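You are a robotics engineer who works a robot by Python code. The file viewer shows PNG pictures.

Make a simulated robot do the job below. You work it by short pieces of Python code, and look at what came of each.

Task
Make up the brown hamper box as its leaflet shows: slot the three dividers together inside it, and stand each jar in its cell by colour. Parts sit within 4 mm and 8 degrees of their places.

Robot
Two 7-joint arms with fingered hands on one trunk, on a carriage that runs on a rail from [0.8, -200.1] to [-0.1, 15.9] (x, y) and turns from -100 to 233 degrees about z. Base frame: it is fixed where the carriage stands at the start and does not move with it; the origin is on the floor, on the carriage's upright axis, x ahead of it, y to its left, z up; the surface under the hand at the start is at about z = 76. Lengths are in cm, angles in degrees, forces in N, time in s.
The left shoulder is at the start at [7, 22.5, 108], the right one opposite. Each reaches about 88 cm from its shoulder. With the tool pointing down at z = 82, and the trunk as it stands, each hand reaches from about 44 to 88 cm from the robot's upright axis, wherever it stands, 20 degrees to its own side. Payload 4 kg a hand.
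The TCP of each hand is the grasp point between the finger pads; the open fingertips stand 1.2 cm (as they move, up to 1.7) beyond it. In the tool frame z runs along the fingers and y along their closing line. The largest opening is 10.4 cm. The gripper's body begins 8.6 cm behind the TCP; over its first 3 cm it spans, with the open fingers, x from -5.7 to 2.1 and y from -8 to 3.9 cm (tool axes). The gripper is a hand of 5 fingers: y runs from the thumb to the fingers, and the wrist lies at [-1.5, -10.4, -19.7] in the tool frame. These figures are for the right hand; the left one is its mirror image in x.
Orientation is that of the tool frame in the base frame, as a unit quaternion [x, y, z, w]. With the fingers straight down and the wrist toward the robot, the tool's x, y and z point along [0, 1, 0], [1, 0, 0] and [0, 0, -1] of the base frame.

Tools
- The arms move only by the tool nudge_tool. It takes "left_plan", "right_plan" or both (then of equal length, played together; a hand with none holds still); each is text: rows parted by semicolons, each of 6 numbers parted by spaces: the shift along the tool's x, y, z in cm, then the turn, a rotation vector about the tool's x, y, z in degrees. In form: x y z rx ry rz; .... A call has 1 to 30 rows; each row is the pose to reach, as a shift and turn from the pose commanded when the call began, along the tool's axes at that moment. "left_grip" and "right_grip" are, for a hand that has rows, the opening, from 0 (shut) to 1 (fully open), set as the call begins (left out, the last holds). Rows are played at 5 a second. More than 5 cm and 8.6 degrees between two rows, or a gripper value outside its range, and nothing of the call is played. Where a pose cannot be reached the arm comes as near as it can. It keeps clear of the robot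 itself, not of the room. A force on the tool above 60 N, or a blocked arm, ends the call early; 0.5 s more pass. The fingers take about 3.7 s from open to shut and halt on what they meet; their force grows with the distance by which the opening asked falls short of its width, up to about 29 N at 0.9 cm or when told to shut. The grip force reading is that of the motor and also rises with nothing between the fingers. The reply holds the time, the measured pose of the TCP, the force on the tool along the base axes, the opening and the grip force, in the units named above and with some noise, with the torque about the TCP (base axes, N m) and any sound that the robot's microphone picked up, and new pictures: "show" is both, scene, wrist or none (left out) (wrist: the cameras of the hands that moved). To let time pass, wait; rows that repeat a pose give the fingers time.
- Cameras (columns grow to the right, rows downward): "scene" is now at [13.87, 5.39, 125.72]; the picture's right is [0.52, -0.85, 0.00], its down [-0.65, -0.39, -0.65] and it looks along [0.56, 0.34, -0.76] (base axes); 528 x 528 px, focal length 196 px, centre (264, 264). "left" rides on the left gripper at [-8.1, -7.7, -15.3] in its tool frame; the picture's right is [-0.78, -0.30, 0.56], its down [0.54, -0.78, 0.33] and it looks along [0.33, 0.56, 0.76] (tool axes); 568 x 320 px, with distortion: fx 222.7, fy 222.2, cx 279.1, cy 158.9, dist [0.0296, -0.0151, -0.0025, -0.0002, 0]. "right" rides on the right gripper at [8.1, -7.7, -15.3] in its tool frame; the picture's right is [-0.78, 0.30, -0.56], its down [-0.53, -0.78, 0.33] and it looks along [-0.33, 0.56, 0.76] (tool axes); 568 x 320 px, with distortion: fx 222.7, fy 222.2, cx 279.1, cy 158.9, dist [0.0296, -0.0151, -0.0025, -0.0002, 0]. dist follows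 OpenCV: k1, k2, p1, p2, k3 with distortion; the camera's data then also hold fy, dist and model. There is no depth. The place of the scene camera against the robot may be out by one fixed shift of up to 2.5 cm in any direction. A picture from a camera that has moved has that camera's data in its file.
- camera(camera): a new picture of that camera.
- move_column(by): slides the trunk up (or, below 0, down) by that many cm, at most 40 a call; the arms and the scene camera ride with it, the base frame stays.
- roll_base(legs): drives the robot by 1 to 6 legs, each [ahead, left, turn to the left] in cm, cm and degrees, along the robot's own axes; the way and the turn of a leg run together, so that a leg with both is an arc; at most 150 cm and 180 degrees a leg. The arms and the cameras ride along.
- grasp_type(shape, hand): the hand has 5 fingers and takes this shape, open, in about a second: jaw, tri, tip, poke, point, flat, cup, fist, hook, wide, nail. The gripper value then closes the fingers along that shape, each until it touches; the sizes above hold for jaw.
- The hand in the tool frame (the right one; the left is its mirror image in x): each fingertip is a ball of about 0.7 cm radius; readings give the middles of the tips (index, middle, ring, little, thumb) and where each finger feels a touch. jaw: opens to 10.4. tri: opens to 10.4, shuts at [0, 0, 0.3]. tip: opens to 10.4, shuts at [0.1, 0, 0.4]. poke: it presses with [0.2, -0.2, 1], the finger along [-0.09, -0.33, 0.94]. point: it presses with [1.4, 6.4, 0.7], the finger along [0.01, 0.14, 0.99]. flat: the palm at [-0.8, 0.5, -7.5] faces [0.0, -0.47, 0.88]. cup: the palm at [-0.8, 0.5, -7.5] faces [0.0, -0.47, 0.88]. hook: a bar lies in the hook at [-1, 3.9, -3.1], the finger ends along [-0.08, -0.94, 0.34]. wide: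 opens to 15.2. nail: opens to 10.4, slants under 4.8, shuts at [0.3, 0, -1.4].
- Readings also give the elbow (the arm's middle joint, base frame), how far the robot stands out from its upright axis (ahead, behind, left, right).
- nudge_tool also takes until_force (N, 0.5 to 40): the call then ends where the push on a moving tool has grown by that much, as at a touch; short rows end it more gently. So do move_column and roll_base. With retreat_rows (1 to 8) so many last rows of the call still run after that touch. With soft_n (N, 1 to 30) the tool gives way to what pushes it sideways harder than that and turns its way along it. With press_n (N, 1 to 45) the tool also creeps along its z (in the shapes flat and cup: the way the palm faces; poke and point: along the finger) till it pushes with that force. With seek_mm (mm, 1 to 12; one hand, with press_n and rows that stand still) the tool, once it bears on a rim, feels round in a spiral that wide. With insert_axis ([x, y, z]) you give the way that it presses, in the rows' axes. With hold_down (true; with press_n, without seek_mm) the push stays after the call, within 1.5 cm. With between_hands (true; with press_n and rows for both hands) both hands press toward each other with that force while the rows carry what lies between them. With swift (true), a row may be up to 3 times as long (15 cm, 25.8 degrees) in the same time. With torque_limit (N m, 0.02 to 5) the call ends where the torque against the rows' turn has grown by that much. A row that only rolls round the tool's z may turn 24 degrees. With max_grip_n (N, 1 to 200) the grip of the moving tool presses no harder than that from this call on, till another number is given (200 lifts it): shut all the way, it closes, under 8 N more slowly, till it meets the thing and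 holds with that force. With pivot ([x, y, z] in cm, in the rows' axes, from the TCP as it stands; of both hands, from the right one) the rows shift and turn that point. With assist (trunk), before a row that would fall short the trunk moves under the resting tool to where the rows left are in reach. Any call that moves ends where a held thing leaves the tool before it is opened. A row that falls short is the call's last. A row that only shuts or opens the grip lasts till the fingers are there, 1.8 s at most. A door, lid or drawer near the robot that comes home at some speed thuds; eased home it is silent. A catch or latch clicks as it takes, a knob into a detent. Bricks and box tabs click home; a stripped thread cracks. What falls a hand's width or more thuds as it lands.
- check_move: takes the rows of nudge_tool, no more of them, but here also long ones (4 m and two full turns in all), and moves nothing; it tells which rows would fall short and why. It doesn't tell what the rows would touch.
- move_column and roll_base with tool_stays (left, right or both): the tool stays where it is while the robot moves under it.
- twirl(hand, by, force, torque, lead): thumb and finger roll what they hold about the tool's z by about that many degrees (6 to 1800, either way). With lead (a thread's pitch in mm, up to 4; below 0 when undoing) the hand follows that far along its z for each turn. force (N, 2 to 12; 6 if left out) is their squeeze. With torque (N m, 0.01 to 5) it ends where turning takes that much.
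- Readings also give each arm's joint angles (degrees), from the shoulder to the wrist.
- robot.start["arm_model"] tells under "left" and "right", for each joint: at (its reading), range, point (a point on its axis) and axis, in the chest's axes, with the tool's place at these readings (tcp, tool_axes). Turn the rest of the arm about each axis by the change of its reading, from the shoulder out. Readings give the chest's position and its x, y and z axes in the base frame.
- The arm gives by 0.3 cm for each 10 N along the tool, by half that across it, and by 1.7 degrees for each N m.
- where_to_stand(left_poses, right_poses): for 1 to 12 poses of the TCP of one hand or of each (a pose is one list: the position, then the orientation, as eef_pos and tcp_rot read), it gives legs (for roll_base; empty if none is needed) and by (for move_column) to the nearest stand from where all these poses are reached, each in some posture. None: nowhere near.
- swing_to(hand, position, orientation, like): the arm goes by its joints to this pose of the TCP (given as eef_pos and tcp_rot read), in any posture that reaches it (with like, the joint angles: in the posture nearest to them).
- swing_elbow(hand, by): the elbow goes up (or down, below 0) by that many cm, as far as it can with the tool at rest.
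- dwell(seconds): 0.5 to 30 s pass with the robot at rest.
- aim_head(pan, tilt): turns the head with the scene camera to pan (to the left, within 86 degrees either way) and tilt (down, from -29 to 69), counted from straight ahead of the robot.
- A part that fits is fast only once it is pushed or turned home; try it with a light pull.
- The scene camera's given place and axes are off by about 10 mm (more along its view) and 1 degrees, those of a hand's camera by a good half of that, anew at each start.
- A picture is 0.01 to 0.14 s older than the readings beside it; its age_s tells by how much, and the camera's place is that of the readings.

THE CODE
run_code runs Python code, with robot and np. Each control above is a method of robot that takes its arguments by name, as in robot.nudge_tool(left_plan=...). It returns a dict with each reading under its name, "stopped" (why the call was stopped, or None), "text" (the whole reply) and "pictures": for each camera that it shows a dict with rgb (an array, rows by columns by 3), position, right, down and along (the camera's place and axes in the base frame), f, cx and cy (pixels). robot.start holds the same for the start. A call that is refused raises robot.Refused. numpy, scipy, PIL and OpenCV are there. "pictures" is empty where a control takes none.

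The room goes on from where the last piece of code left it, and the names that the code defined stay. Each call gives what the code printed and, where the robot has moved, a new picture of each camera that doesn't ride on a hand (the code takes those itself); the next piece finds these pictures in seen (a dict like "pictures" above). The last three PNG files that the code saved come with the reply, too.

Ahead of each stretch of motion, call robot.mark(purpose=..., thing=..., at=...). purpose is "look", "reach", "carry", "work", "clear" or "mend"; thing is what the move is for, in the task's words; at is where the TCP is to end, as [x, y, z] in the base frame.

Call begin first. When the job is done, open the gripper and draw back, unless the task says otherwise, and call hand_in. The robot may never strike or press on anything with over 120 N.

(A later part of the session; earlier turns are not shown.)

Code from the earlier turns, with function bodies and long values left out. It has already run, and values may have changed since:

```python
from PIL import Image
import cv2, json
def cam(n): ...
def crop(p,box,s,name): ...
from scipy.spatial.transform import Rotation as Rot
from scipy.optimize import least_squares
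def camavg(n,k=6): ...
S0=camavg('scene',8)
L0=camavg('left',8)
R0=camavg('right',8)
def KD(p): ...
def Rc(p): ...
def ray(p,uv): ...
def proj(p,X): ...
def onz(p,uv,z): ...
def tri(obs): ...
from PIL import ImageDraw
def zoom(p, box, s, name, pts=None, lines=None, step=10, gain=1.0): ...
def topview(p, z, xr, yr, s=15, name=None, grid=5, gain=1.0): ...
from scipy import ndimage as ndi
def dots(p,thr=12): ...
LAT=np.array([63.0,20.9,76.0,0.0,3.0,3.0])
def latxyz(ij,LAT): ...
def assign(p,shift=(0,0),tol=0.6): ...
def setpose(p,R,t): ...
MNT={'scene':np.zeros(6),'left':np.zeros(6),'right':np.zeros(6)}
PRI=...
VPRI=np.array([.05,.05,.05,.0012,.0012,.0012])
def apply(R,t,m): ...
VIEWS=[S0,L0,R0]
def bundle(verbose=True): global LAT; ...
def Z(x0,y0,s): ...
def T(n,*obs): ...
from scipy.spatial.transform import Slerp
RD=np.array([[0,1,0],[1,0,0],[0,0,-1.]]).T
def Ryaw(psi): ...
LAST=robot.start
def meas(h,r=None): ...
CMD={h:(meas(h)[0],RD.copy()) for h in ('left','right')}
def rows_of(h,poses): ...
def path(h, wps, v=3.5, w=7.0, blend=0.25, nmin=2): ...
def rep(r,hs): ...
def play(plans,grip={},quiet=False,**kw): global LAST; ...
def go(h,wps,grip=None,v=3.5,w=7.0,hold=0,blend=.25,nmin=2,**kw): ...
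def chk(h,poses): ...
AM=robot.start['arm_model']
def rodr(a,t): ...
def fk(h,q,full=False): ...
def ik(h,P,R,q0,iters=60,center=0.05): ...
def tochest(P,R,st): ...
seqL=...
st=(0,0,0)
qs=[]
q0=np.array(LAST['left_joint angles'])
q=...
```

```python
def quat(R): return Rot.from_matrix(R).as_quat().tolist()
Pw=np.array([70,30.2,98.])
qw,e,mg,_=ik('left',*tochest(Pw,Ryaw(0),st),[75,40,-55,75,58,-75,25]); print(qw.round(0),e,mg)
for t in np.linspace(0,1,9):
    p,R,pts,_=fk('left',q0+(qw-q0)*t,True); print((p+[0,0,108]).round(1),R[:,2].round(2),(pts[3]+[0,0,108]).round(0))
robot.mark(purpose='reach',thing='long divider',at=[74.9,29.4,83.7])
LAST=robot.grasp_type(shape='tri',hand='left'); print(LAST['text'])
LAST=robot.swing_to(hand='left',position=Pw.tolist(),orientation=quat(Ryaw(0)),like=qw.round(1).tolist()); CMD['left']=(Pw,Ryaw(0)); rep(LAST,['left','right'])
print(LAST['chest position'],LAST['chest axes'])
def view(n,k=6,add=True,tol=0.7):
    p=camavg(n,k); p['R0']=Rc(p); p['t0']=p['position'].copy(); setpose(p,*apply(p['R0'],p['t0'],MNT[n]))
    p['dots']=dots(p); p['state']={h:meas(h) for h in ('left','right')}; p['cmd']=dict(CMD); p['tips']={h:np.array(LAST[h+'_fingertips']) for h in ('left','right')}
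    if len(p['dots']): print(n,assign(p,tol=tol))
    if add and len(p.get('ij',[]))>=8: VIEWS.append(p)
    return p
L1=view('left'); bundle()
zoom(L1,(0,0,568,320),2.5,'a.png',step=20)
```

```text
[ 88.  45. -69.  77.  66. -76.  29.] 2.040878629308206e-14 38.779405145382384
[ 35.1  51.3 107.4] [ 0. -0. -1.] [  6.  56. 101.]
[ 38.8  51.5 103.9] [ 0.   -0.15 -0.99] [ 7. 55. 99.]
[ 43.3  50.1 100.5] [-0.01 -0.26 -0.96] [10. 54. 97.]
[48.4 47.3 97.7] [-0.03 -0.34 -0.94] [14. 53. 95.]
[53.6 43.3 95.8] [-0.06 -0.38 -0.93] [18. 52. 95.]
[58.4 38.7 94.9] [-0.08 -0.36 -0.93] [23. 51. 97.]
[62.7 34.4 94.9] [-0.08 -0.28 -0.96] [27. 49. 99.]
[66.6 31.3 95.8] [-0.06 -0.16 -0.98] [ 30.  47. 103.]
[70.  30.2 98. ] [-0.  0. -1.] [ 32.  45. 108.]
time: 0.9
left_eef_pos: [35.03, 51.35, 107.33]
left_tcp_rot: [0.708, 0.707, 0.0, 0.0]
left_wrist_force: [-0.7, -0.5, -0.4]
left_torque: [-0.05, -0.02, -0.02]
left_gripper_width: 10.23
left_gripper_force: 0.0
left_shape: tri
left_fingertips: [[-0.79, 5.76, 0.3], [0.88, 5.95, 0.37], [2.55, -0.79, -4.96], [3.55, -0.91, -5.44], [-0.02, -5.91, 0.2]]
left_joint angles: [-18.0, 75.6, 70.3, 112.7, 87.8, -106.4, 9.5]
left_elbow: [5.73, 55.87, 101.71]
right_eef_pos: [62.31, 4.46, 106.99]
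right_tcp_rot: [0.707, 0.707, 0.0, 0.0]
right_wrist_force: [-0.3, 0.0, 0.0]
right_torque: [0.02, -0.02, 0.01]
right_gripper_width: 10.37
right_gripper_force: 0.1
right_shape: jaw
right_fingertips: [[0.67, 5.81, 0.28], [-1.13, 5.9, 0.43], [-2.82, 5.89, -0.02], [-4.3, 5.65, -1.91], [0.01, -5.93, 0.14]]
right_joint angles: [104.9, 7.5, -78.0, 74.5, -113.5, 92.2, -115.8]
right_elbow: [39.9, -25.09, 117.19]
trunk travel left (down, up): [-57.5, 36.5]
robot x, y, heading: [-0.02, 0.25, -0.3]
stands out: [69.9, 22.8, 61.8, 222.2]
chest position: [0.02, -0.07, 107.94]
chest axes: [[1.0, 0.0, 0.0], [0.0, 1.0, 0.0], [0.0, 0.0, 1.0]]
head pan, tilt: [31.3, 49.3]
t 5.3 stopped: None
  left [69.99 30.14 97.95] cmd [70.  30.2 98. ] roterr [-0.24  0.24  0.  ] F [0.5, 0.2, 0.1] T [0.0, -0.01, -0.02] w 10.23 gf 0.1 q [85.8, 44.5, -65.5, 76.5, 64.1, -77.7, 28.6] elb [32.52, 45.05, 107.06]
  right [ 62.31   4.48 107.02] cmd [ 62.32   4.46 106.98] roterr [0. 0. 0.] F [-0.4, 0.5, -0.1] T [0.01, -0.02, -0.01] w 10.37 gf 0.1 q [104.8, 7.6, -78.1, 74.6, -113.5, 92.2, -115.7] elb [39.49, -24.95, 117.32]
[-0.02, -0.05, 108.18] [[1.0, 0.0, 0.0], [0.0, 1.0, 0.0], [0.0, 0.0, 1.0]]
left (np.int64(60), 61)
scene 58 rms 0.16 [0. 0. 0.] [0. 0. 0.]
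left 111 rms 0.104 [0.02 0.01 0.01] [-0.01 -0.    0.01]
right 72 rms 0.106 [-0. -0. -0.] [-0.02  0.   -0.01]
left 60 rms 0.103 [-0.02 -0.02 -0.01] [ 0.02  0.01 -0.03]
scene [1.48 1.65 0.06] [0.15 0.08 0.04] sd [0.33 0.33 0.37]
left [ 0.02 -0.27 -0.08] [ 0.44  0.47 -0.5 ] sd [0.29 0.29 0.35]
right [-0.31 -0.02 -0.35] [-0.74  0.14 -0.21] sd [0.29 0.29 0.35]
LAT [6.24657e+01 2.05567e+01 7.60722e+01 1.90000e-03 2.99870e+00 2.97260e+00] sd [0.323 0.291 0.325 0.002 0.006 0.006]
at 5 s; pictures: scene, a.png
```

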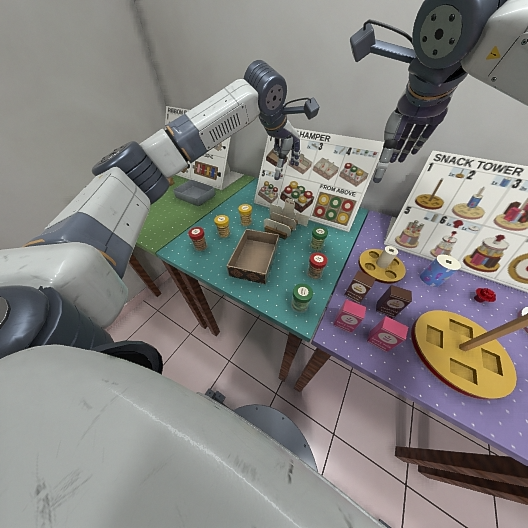

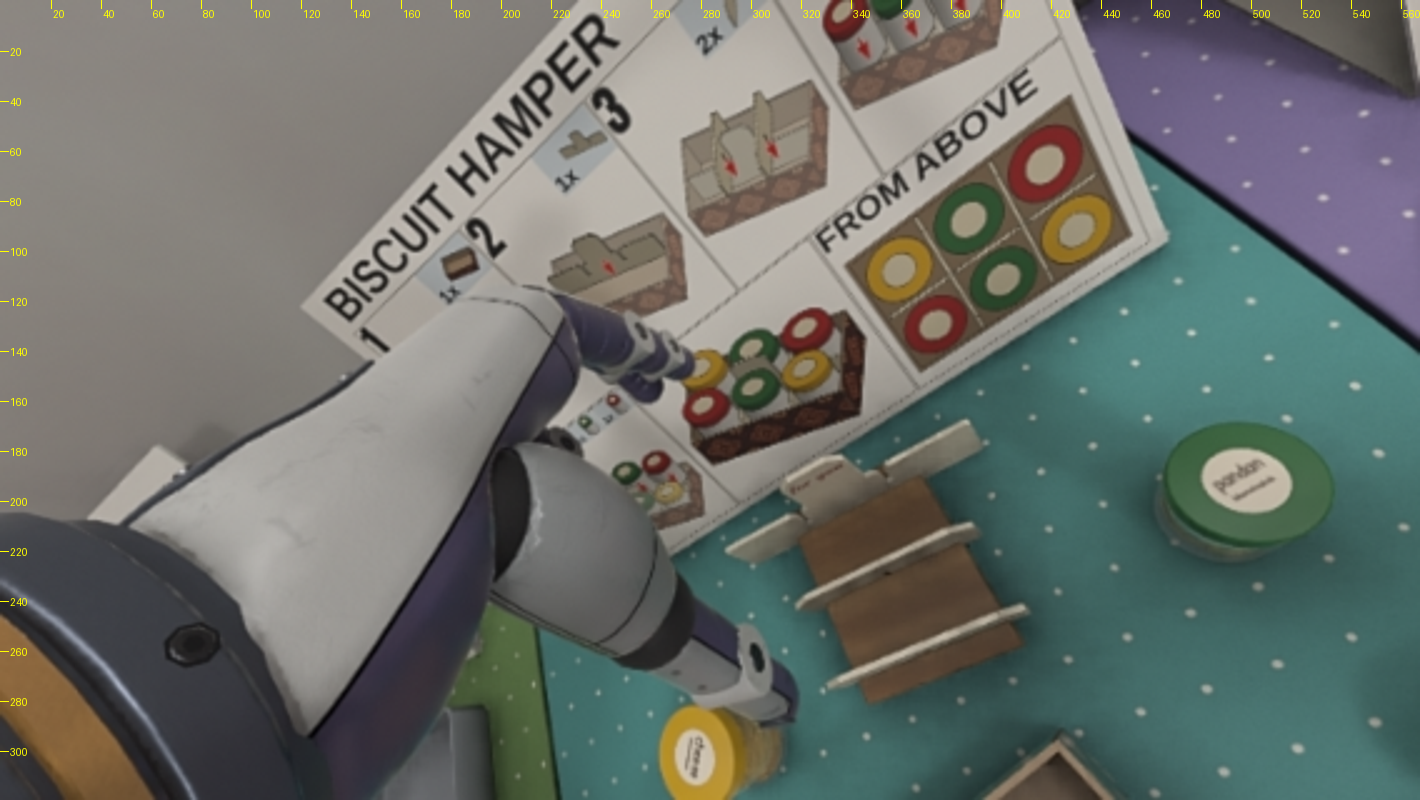

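```python
from scipy.ndimage import map_coordinates
# prism = (outline 2D (a,h), thickness, R(cols: along, up, normal), origin)
def frame(yaw,lean=0,pitch=0):
    # along dir at yaw; lean = rotation about along axis; pitch = rotation about normal
    R=Rot.from_euler('ZXY',[yaw,lean,pitch],degrees=True).as_matrix(); return R  # cols: along, normal, up
def prism_edges(out,t,R,o):
    out=np.array(out,float); n=len(out)
    A=o+np.c_[out[:,0],np.full(n,-t/2),out[:,1]]@R.T; B=o+np.c_[out[:,0],np.full(n,t/2),out[:,1]]@R.T
    E=[]
    for i in range(n):
        E+= [(A[i],A[(i+1)%n]),(B[i],B[(i+1)%n]),(A[i],B[i])]
    return E
def inpoly(out,P):
    out=np.array(out); x,y=P[...,0],P[...,1]; c=np.zeros(x.shape,bool)
    for i in range(len(out)):
        (x1,y1),(x2,y2)=out[i],out[(i+1)%len(out)]
        if y1!=y2: c^=((y1>y)!=(y2>y))&(x<(x2-x1)*(y-y1)/(y2-y1)+x1)
    return c
def occl(prisms,X,C):
    hid=np.zeros(len(X),bool)
    for out,t,R,o in prisms:
        x=(X-o)@R; c=(C-o)@R; d=c-x; d/=np.linalg.norm(d,axis=1)[:,None]
        dy=np.where(abs(d[:,1])<1e-6,1e-6,d[:,1])
        t1=(-t/2+.004-x[:,1])/dy; t2=(t/2-.004-x[:,1])/dy
        lo=np.maximum(np.minimum(t1,t2),0.03); hi=np.minimum(np.maximum(t1,t2),20)
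        ss=lo[:,None]+(hi-lo)[:,None]*np.linspace(0,1,14)**2
        P=x[:,None,:]+ss[...,None]*d[:,None,:]
        hid|=(hi>lo)&inpoly(out,P[...,[0,2]]).any(1)
    return hid
G=dict(Ll=16.7,H=4.35,t=0.35,tabw=4.0,tabH=8.75,tabc=0.8,sp=2.85,sw=0.5,ch=0.45,Ls=11.2,cs=1.2)
def out_long(g):
    L,H,w,TH,c,sp,sw,ch=g['Ll']/2,g['H'],g['tabw']/2,g['tabH'],g['tabc'],g['sp'],g['sw']/2,g['ch']; cv=g.get('chv',ch)
    r=[(L,0),(L,H),(sp+sw+ch,H),(sp+sw,H-cv),(sp+sw,H/2),(sp-sw,H/2),(sp-sw,H-cv),(sp-sw-ch,H),(w,H),(w,TH-c),(w-c,TH)]
    return r+[(-a,b) for a,b in r[::-1]]
def out_short(g):
    L,H,c,sw,ch=g['Ls']/2,g['H'],g['cs'],g['sw']/2,g['ch']; cv=g.get('chv',ch)
    r=[(sw,H/2),(sw,cv),(sw+ch,0),(L,0),(L,H-c),(L-c,H)]
    return r+[(-a,b) for a,b in r[::-1]]
def rect(L,H): return [(-L/2,0),(L/2,0),(L/2,H),(-L/2,H)]
def draw_model(p,E,occ,box,s,name,extra=None,gain=1.2,step=10):
    im=zoom(p,box,s,None,gain=gain,step=step); d=ImageDraw.Draw(im)
    for a,b in E:
        n=max(2,int(np.linalg.norm(proj(p,a)-proj(p,b))*s/4)); X=np.linspace(a,b,min(n,500)); X=X[~occl(occ,X,p['position'])]
        for u,v in (proj(p,X) if len(X) else []):
            x,y=(u-box[0]+.5)*s,(v-box[1]+.5)*s; d.rectangle([x-.5,y-.5,x+.5,y+.5],fill=(255,0,255))
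    if extra is not None:
        for C,r in extra:
            w=C-p['position']; w/=np.linalg.norm(w); a=np.cross(w,[0.3,0.1,1]); a/=np.linalg.norm(a); b=np.cross(w,a)
            th=np.linspace(0,2*np.pi,50)[:,None]
            for u,v in proj(p,C+r*(np.cos(th)*a+np.sin(th)*b)):
                x,y=(u-box[0]+.5)*s,(v-box[1]+.5)*s; d.rectangle([x-.5,y-.5,x+.5,y+.5],fill=(0,255,0))
    if name: im.save(name)
    return im
def edgefit(model,x0,views,sig,occ_fn,iters=4,rng=(2.5,1.5,1.0,1.0),mask=None,thr=4,verbose=True,xp=None):
    x=np.array(x0,float); xp=x.copy() if xp is None else np.array(xp,float); sig=np.array(sig,float)
    for it in range(iters):
        E=np.array(model(x)); occ=occ_fn(x); obs=[]
        for p in views:
            idx=[];ts=[]
            for k,(a,b) in enumerate(E):
                Lp=np.linalg.norm(proj(p,a)-proj(p,b)); 
                if not np.isfinite(Lp) or Lp>1500: continue
                n=int((Lp-1.5)/1.5)
                if n>=1: idx+=[k]*n; ts+=list((np.arange(n)+1)/(n+1))
            idx=np.array(idx); ts=np.array(ts)[:,None]
            X=E[idx,0]*(1-ts)+E[idx,1]*ts; uv=proj(p,X); H,W=p['rgb'].shape[:2]
            Xc=(X-p['position'])@Rc(p)
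            ok=~occl(occ,X,p['position'])&(uv[:,0]>3)&(uv[:,0]<W-4)&(uv[:,1]>3)&(uv[:,1]<H-4)&(np.hypot(Xc[:,0],Xc[:,1])<1.9*Xc[:,2])
            if mask is not None: ok&=mask(p,X,uv)
            idx,ts,X,uv=idx[ok],ts[ok],X[ok],uv[ok]
            if len(X)==0: continue
            tg=proj(p,X+1e-3*(E[idx,1]-E[idx,0]))-uv; tg/=np.linalg.norm(tg,axis=1)[:,None]; nn=np.c_[-tg[:,1],tg[:,0]]
            r_=rng[min(it,len(rng)-1)]; ss=np.arange(-r_-.25,r_+.26,0.05)
            if 'spl' not in p: p['spl']=[ndi.spline_filter(p['rgb'][...,c].astype(float)) for c in range(3)]
            prof=0
            for o in (-.6,0,.6):
                Q=uv[:,None,:]+ss[None,:,None]*nn[:,None,:]+o*tg[:,None,:]
                prof=prof+np.stack([map_coordinates(c,[Q[...,1],Q[...,0]],prefilter=False,mode='nearest') for c in p['spl']],-1)/3
            g=np.linalg.norm(prof[:,10:]-prof[:,:-10],axis=-1)*2; sm=ss[5:-5]
            ismax=np.zeros_like(g,bool); ismax[:,1:-1]=(g[:,1:-1]>=g[:,:-2])&(g[:,1:-1]>g[:,2:])
            sc=np.where(ismax,g*np.exp(-.5*(sm/r_)**2),0); k=sc.argmax(1); ok=sc.max(1)>thr
            obs.append((p,idx[ok],ts[ok],(uv+sm[k][:,None]*nn)[ok],nn[ok]))
        def res(x,raw=False):
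            E=np.array(model(x)); o=[]
            for p,idx,ts,m,nn in obs:
                if len(idx)==0: o.append(np.zeros(0)); continue
                e=((proj(p,E[idx,0]*(1-ts)+E[idx,1]*ts)-m)*nn).sum(1)
                o.append(e if raw else np.sign(e)*np.sqrt(np.log1p((e/0.4)**2)))
            return o if raw else np.concatenate(o+[(x-xp)/sig])
        r=least_squares(res,x,x_scale=sig); x=r.x
    if verbose:
        print('fit',x.round(3).tolist()); print(' sd',np.sqrt(np.diag(np.linalg.pinv(r.jac.T@r.jac))).round(3).tolist(),[(len(e),float(np.median(abs(e)).round(2)) if len(e) else 0) for e in res(x,True)])
    return x
def box_prisms(x):
    cx,cy,yaw,zt,L,W,w,zf=x; R=frame(yaw); R2=frame(yaw+90); o=np.array([cx,cy,LAT[2]]); H=zt-LAT[2]
    return [(rect(L,H),w,R,o+s*R[:,1]*(W-w)/2) for s in (-1,1)]+[(rect(W,H),w,R2,o+s*R[:,0]*(L-w)/2) for s in (-1,1)]
def box_edges(x):
    cx,cy,yaw,zt,L,W,w,zf=x; R=frame(yaw); E=[]; loops=[]
    for l_,w_,z in ((L,W,zt),(L-2*w,W-2*w,zt),(L-2*w,W-2*w,zf),(L,W,LAT[2])):
        P=[np.array([cx,cy,z])+R@np.array([a*l_/2,b*w_/2,0]) for a,b in ((1,1),(1,-1),(-1,-1),(-1,1))]; loops.append(P)
        E+=[(P[i],P[(i+1)%4]) for i in range(4)]
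    E+=[(loops[0][i],loops[3][i]) for i in range(4)]
    return E
BX=edgefit(box_edges,[49.75,28.85,15.9,81.05,17.55,11.95,.3,76.4],[S0,L0,R0,L1],[1,1,2,1,1,1,.2,.3],box_prisms)
draw_model(L0,box_edges(BX),box_prisms(BX),(360,45,535,170),7,'a.png')
def rack_prisms(x):
    g=dict(G); g.update(Ll=x[0],H=x[1],t=x[2],tabw=x[3],tabH=x[4],tabc=x[5],sp=x[6],Ls=x[7],cs=x[8]); zb=x[9]
    P=[]
    for k in range(3):
        px,py,yaw,lean=x[10+4*k:14+4*k]
        P.append(((out_long if k==0 else out_short)(g),g['t'],frame(yaw,lean),np.array([px,py,zb])))
    return P
RACK=(rect(8.9,1.95),11.7,frame(90),np.array([69.65,29.35,LAT[2]]))
rack_edges=lambda x:sum([prism_edges(*P) for P in rack_prisms(x)],[])
RK=edgefit(rack_edges,[16.7,4.35,.35,4,8.75,.8,2.85,11.2,1.2,76.9, 74.3,29.35,90,3, 69.7,29.35,90,0, 65.2,29.35,90,0],[S0,L0,R0,L1],[.5,.3,.1,.3,.3,.3,.2,.3,.3,.3]+[.5,.5,2,3]*3,lambda x:rack_prisms(x)+[RACK])
draw_model(L1,rack_edges(RK),rack_prisms(RK)+[RACK],(280,160,420,290),9,'b.png')
draw_model(R0,rack_edges(RK),rack_prisms(RK)+[RACK],(0,45,160,170),8,'c.png')
```

```text
fit [49.784, 28.874, 15.832, 81.041, 17.632, 12.002, 0.327, 76.487]
 sd [0.003, 0.003, 0.028, 0.007, 0.007, 0.007, 0.004, 0.016] [(295, 0.2), (685, 0.09), (285, 0.1), (95, 0.1)]
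fit [16.823, 4.424, 0.328, 4.019, 8.843, 0.827, 2.862, 11.267, 1.196, 76.887, 74.192, 29.249, 89.348, 3.393, 69.708, 29.298, 89.386, -0.445, 65.211, 29.346, 89.319, -0.277]
 sd [0.024, 0.029, 0.004, 0.021, 0.048, 0.032, 0.015, 0.024, 0.024, 0.029, 0.013, 0.007, 0.039, 0.173, 0.016, 0.014, 0.071, 0.218, 0.013, 0.014, 0.057, 0.172] [(164, 0.27), (355, 0.25), (513, 0.11), (424, 0.1)]
at 5 s; pictures: a.png, b.png, c.png
```

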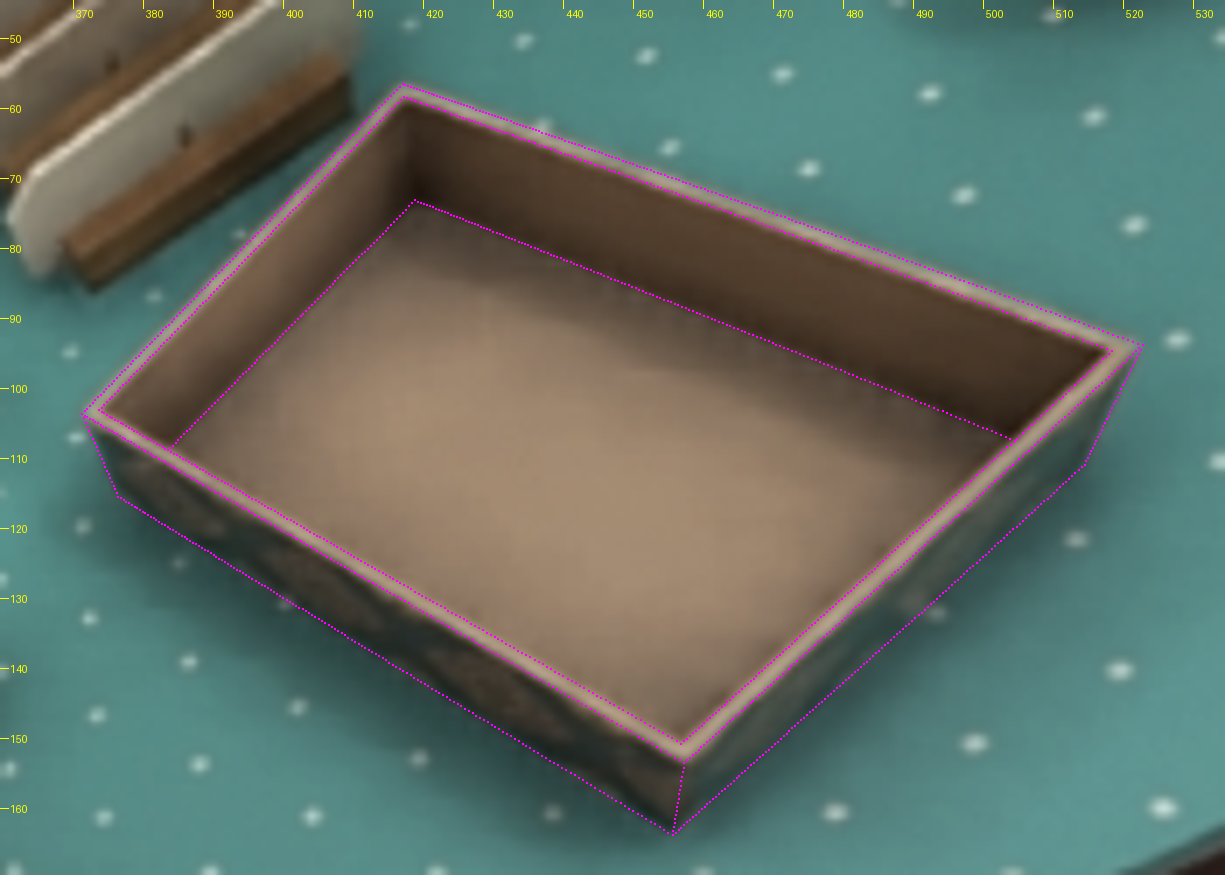

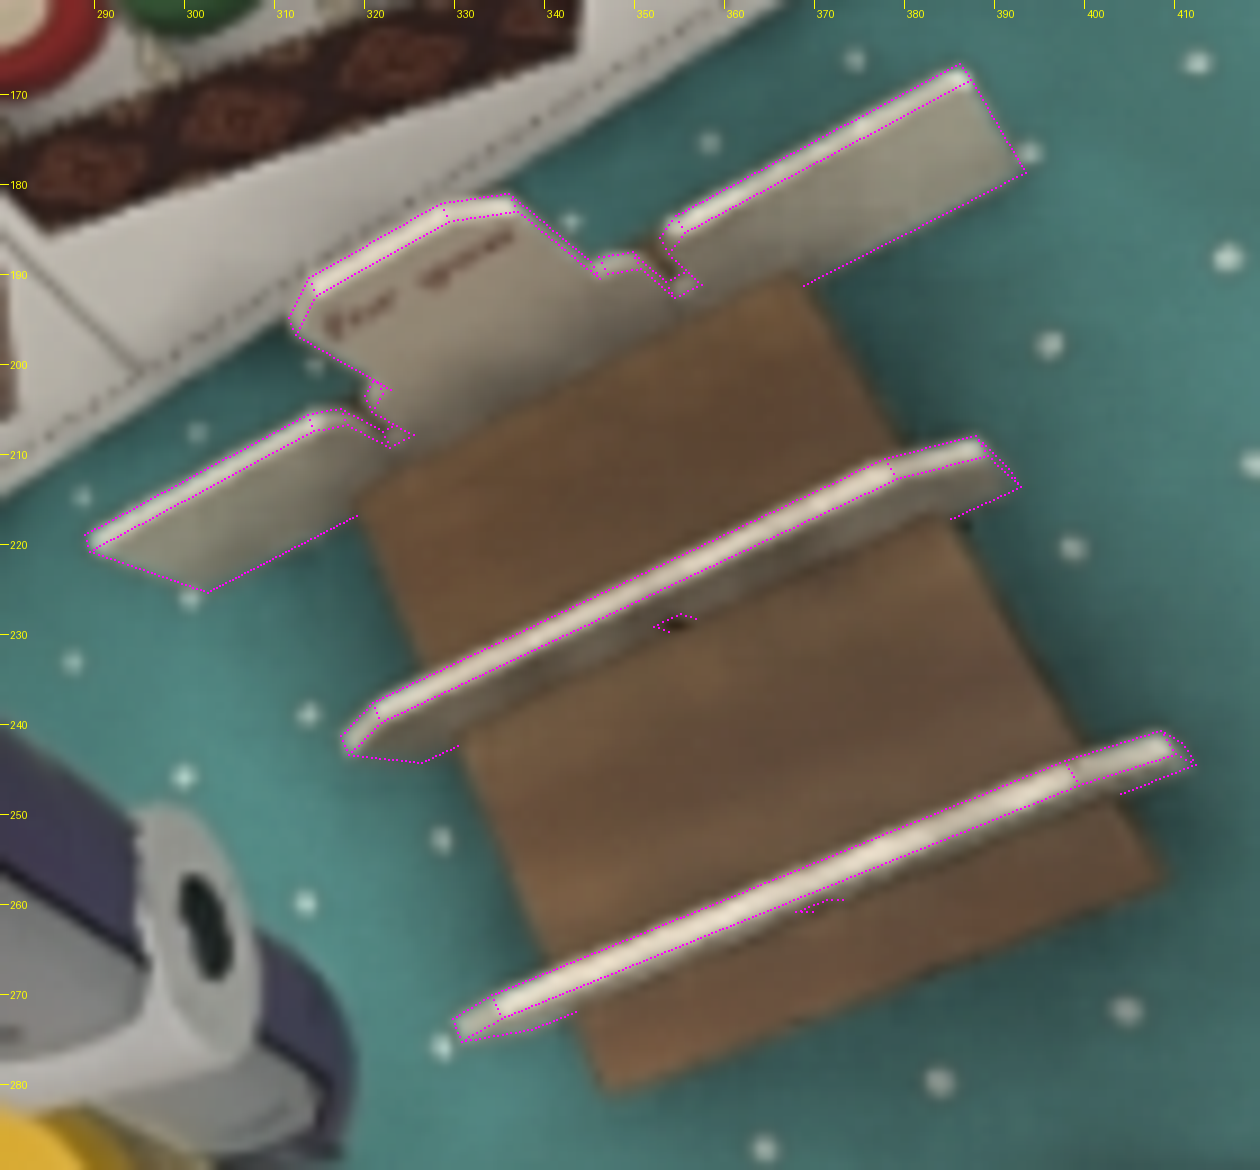

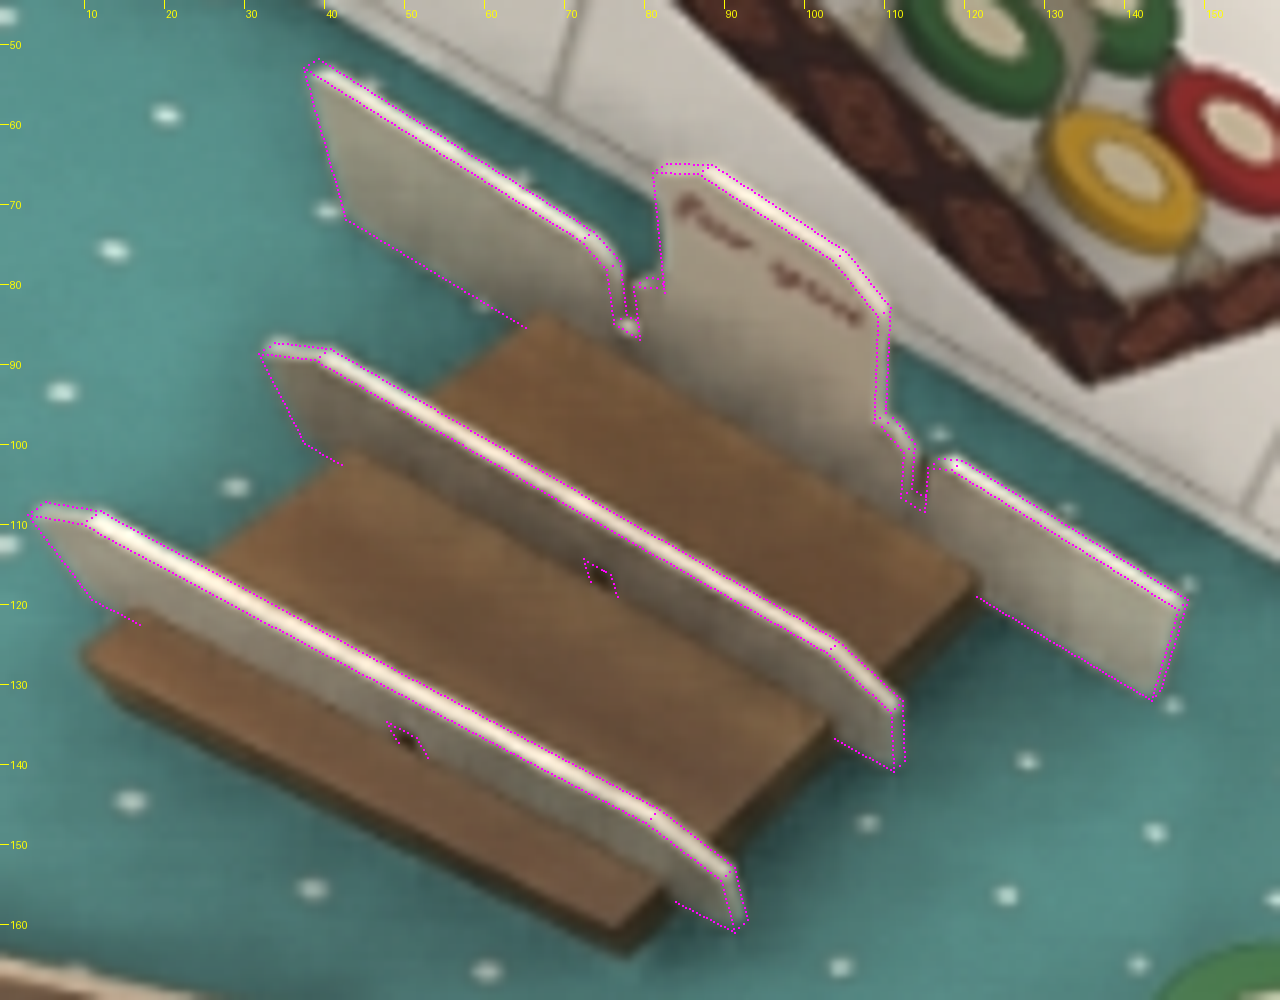

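```python
G.update(Ll=16.8,H=4.4,t=0.31,tabw=4.0,tabH=8.83,tabc=0.8,sp=2.87,Ls=11.22,cs=1.2,sw=0.42)
def tips(h,p=None):
    if p is None: P,R=meas(h); T_=np.array(LAST[h+'_fingertips'])
    else: P,R=p['state'][h]; T_=p['tips'][h]
    return P+T_@R.T
R1=view('right'); S1=view('scene')
ex=[(c,0.7) for c in tips('left')]
draw_model(L1,[],[],(220,110,340,300),6,'a.png',extra=ex,gain=1.6)
draw_model(R1,[],[],(0,0,568,320),2.4,'b.png',extra=ex+[(c,0.7) for c in tips('right')],step=20)
draw_model(S1,[],[],(250,110,330,190),10,'c.png',extra=ex)
```

```text
right (np.int64(69), 69)
scene (np.int64(63), 63)
at 5 s; pictures: a.png, b.png, c.png
```

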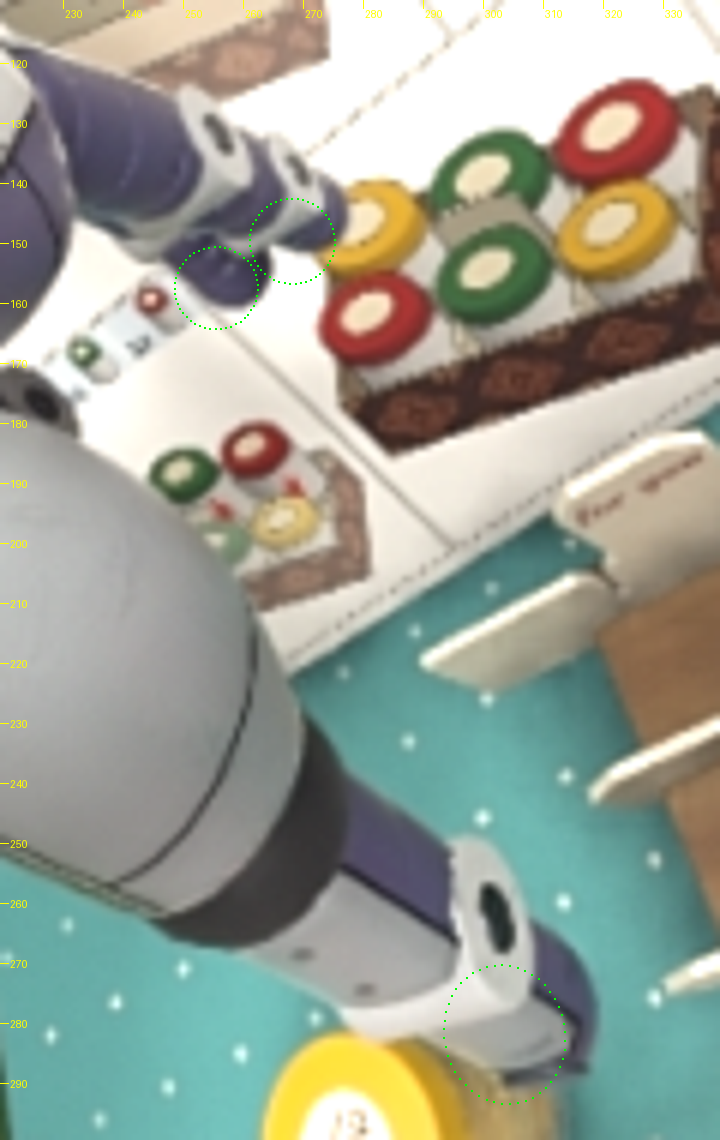

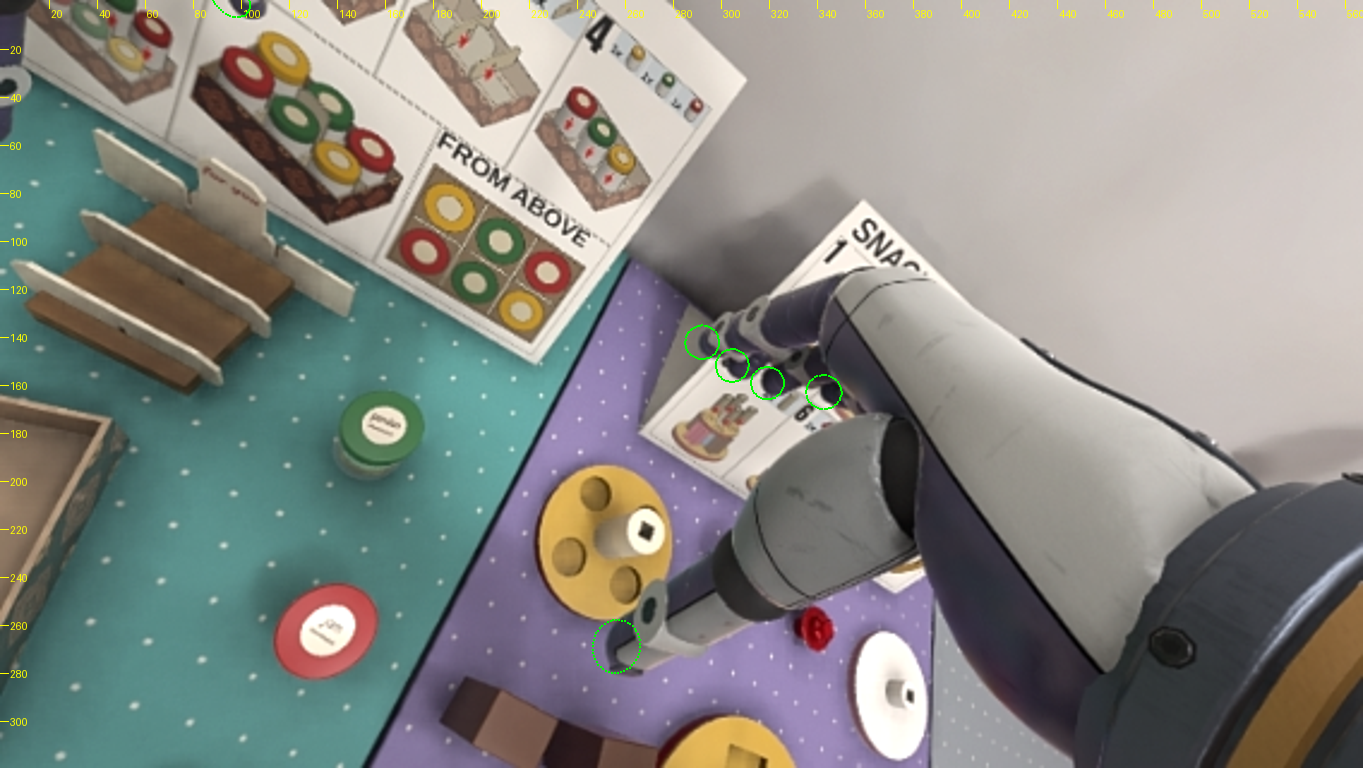

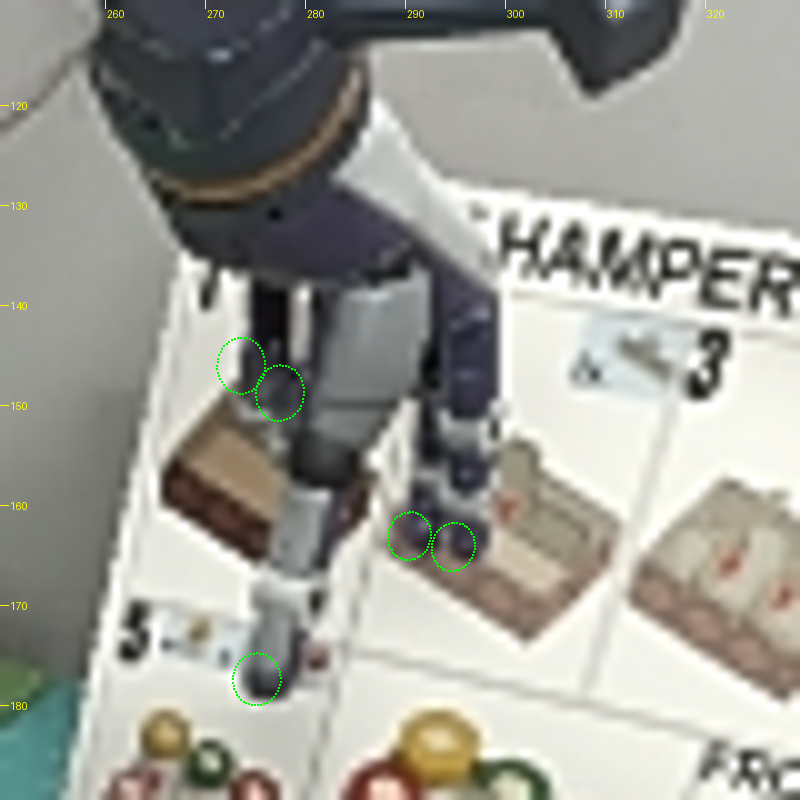

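```python
a=zoom(R1,(275,120,355,180),10,None,gain=1.5); b=zoom(R1,(235,230,315,290),10,None,gain=1.5)
c=zoom(L1,(220,115,300,175),10,None,gain=1.7); d_=zoom(L1,(260,240,340,300),10,None,gain=1.7)
def sheet(ims,cols,name):
    w=max(i.width for i in ims);h=max(i.height for i in ims); rows=(len(ims)+cols-1)//cols
    im=Image.new('RGB',(w*cols,h*rows))
    for k,i in enumerate(ims): im.paste(i,(k%cols*w,k//cols*h))
    im.save(name)
sheet([a,b,c,d_],2,'a.png')
print(proj(R1,tips('right')).round(1),proj(L1,tips('left')).round(1),proj(S1,tips('right')).round(1))
draw_model(S1,[],[],(365,130,435,190),12,'b.png',extra=[(c,0.7) for c in tips('right')])
```

```text
[[292.1 142.2]
 [304.6 151.8]
 [319.3 159.2]
 [342.8 162.9]
 [256.3 268.6]] [[268.2 149.7]
 [255.6 157.5]
 [205.7 215.7]
 [186.5 224.6]
 [303.6 281.7]] [[381.7 158.1]
 [389.9 160.4]
 [399.1 159.9]
 [411.3 152.3]
 [374.5 179.1]]
at 5 s; pictures: a.png, b.png
```

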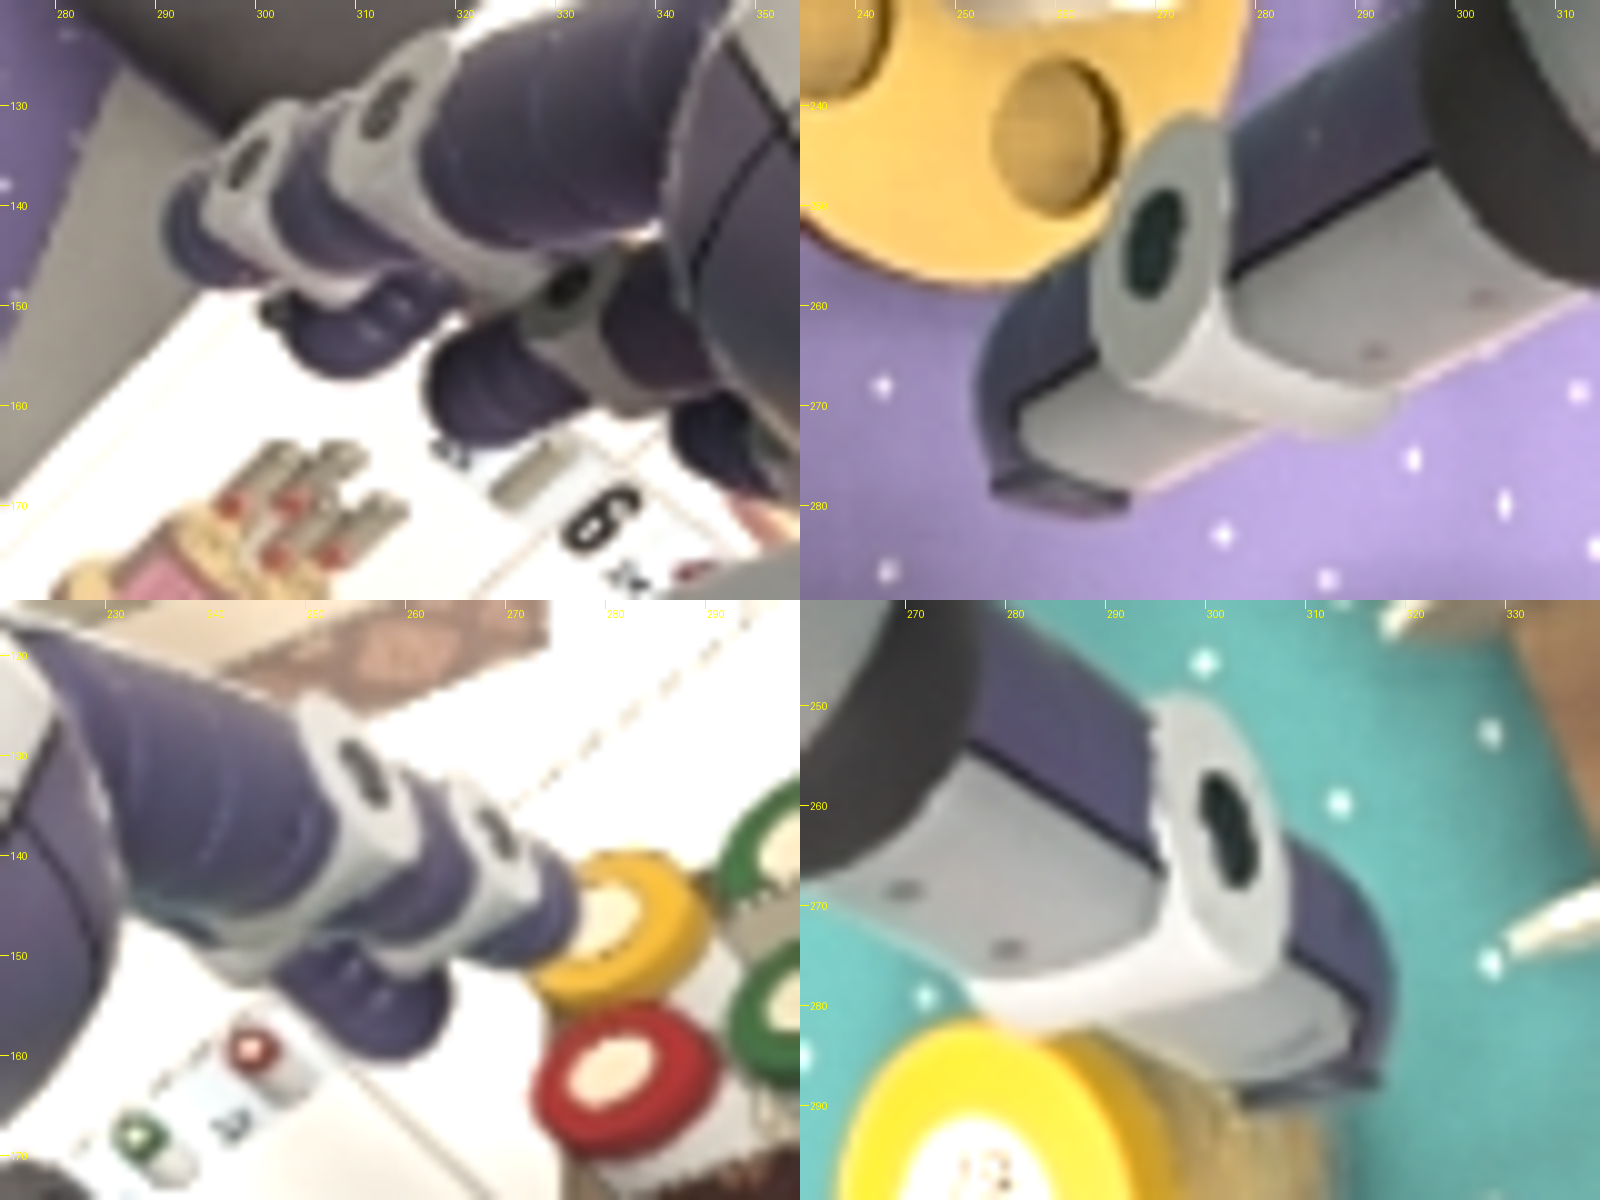

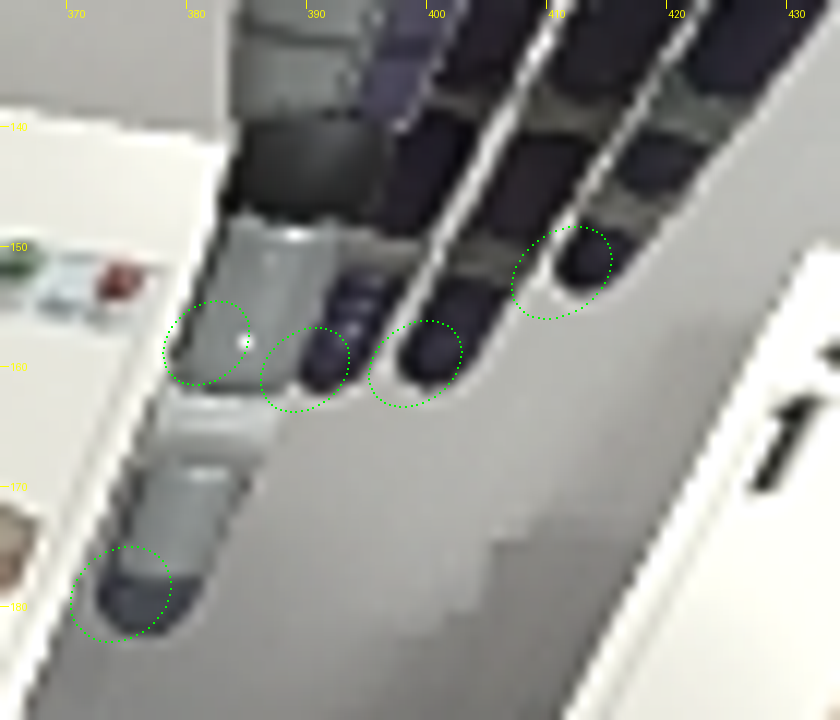

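```python
EXTRA=[(R1,tips('right')[[0,1,2,4]],np.array([(296.6,142.2),(309.3,151),(323.3,157.7),(262.3,268.8)]),1.3),
       (L1,tips('left')[[0,1,4]],np.array([(271.3,145.2),(258.2,154.2),(308.5,278.3)]),1.3)]
from scipy.sparse import lil_matrix
def bundle(verbose=False):
    global LAT
    names=['scene','left','right']; old=LAT.copy()
    x=np.r_[LAT,np.concatenate([MNT[n] for n in names]),np.concatenate([v.get('dv',np.zeros(6)) for v in VIEWS])]
    def rv(v,lat,m,dv,store=False):
        R,t=apply(*apply(v['R0'],v['t0'],dv),m); q=v if store else dict(v); setpose(q,R,t)
        e=(proj(q,latxyz(v['ij'],lat))-v['uv']); sg=0.3 if v['name']=='scene' else 0.2
        e2=e/sg; e2=np.sign(e2)*np.sqrt(2*(np.sqrt(1+e2**2)-1)); o=[e2.ravel(),dv/(VPRI*v.get('loose',1))]
        for p,X,uv,sg in EXTRA:
            if p is v: o.append(((proj(q,X)-uv)/sg).ravel())
        if store:
            v['dv']=dv.copy()
            if verbose: print(v['name'],len(e),'rms',np.sqrt((e**2).mean()).round(3),dv[:3].round(2),np.degrees(dv[3:]).round(2),[a.round(1) for a in o[2:]])
        return np.concatenate(o)
    for it in range(8):
        H=np.zeros((len(x),)*2); g=np.zeros(len(x))
        H[2,2]+=1/.49; g[2]+=(x[2]-76)/.49
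        for k,n in enumerate(names):
            i=np.arange(6+6*k,12+6*k); H[i,i]+=1/PRI[n]**2; g[i]+=x[i]/PRI[n]**2
        for k,v in enumerate(VIEWS):
            kk=names.index(v['name']); i=np.r_[0:6,6+6*kk:12+6*kk,24+6*k:30+6*k]; f=lambda y:rv(v,y[:6],y[6:12],y[12:])
            r0_=f(x[i]); J=np.array([(f(x[i]+1e-6*np.eye(18)[j])-r0_)/1e-6 for j in range(18)]).T
            H[np.ix_(i,i)]+=J.T@J; g[i]+=J.T@r0_
        dx=np.linalg.solve(H,g); x=x-dx*(0.6 if it<2 else 1)
        if abs(dx).max()<2e-4: break
    LAT=x[:6].copy(); sd=np.sqrt(np.diag(np.linalg.inv(H)))
    for k,n in enumerate(names):
        MNT[n]=x[6+6*k:12+6*k].copy()
        if verbose: print(n,MNT[n][:3].round(2),np.degrees(MNT[n][3:]).round(2),'sd',sd[6+6*k:9+6*k].round(2))
    for k,v in enumerate(VIEWS): rv(v,LAT,MNT[v['name']],x[24+6*k:30+6*k],True)
    print('LAT',LAT.round(4).tolist(),'sd',sd[:4].round(3),'shift',(LAT-old)[:4].round(3))
    return LAT-old
dl=bundle(True)
def refit_static(dl):
    global BX,RK,RACK
    b=BX.copy(); b[:2]+=dl[:2]; b[[3,7]]+=dl[2]; b[2]+=np.degrees(dl[3])
    BX=edgefit(box_edges,b,[S0,L0,R0,L1],[1,1,2,1,1,1,.2,.3],box_prisms)
    k=RK.copy(); k[9]+=dl[2]; k[[10,14,18]]+=dl[0]; k[[11,15,19]]+=dl[1]; RACK=RACK[:3]+(RACK[3]+dl[:3],)
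    RK=edgefit(rack_edges,k,[S0,L0,R0,L1],[.5,.3,.1,.3,.3,.3,.2,.3,.3,.3]+[.5,.5,2,3]*3,lambda x:rack_prisms(x)+[RACK],iters=2,rng=(1.5,1))
refit_static(dl)
```

```text
scene [1.03 1.68 0.25] [0.17 0.08 0.09] sd [0.14 0.14 0.11]
left [-0.23  0.1   0.08] [ 0.46  0.49 -0.45] sd [0.08 0.07 0.09]
right [-0.75 -0.09 -0.49] [-0.78  0.16 -0.16] sd [0.07 0.06 0.09]
scene 58 rms 0.16 [-0.   -0.   -0.01] [0.01 0.   0.  ] []
left 111 rms 0.106 [0.01 0.02 0.02] [-0.   -0.01  0.01] []
right 72 rms 0.105 [-0.01 -0.01 -0.01] [-0.01  0.   -0.01] []
left 60 rms 0.101 [-0.01 -0.02 -0.02] [ 0.01  0.03 -0.03] [array([-0.6,  0.6, -0.4, -0.2, -0.9, -0.5])]
right 69 rms 0.099 [-0.    0.01  0.  ] [-0.01  0.    0.  ] [array([-0.2,  0.4, -0.5,  0.9, -0.1,  1.4,  0.4, -0.4])]
scene 63 rms 0.173 [0.   0.01 0.01] [-0.01 -0.   -0.  ] []
LAT [62.3231, 20.9871, 75.9585, 0.0009, 2.9991, 2.9727] sd [0.059 0.051 0.121 0.002] shift [-0.143  0.43  -0.114 -0.001]
fit [49.648, 29.317, 15.781, 80.928, 17.635, 12.002, 0.327, 76.372]
 sd [0.003, 0.003, 0.028, 0.007, 0.007, 0.007, 0.004, 0.016] [(295, 0.19), (685, 0.09), (285, 0.1), (95, 0.1)]
fit [16.822, 4.425, 0.328, 4.022, 8.846, 0.827, 2.873, 11.268, 1.198, 76.773, 74.059, 29.669, 89.3, 3.391, 69.574, 29.722, 89.33, -0.42, 65.078, 29.774, 89.265, -0.26]
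 sd [0.024, 0.029, 0.004, 0.021, 0.048, 0.033, 0.014, 0.023, 0.024, 0.029, 0.013, 0.007, 0.039, 0.174, 0.016, 0.014, 0.071, 0.219, 0.012, 0.014, 0.057, 0.171] [(164, 0.27), (354, 0.24), (512, 0.09), (424, 0.09)]
at 5 s; pictures: none, as the robot has not moved
```

```python
Pg=np.array([74.47,29.66,84.1]); Rg=Ryaw(-0.7)
robot.mark(purpose='reach',thing='long divider',at=Pg.tolist())
go('left',[(Pg+[0,0,5.5],Rg),(Pg,Rg)],grip=0.2,v=1.3)
print(LAST['left_fingertips'])
L2=view('left'); R2=view('right'); dl=bundle()
ex=[(c,0.62) for c in tips('left')[[0,1,4]]]
draw_model(L2,rack_edges(RK),rack_prisms(RK)+[RACK],(220,110,480,320),5,'a.png',extra=ex)
draw_model(R2,rack_edges(RK),rack_prisms(RK)+[RACK],(0,20,170,170),7,'b.png',extra=ex)
```

```text
t 8.5 stopped: None
  left [74.58 29.65 83.92] cmd [74.47 29.66 84.1 ] roterr [ 0.08 -0.08  0.05] F [-0.8, -0.8, 0.5] T [0.0, 0.01, -0.02] w 2.21 gf 0.1 q [75.1, 38.3, -69.3, 64.4, 59.2, -61.1, 26.0] elb [34.29, 42.24, 101.41]
   left joints allow a turn about the tool's z of : [60.0, -80.0]
[[-0.85, 1.86, 0.48], [0.87, 1.7, 0.34], [2.48, -0.67, -5.53], [3.58, -0.77, -6.16], [-0.03, -1.77, 0.38]]
left (np.int64(38), 38)
right (np.int64(71), 71)
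LAT [62.347, 20.9863, 75.8431, 0.0018, 3.0061, 2.9793] sd [0.056 0.051 0.102 0.001] shift [ 0.024 -0.001 -0.115  0.001]
at 8 s; pictures: scene, a.png, b.png
```

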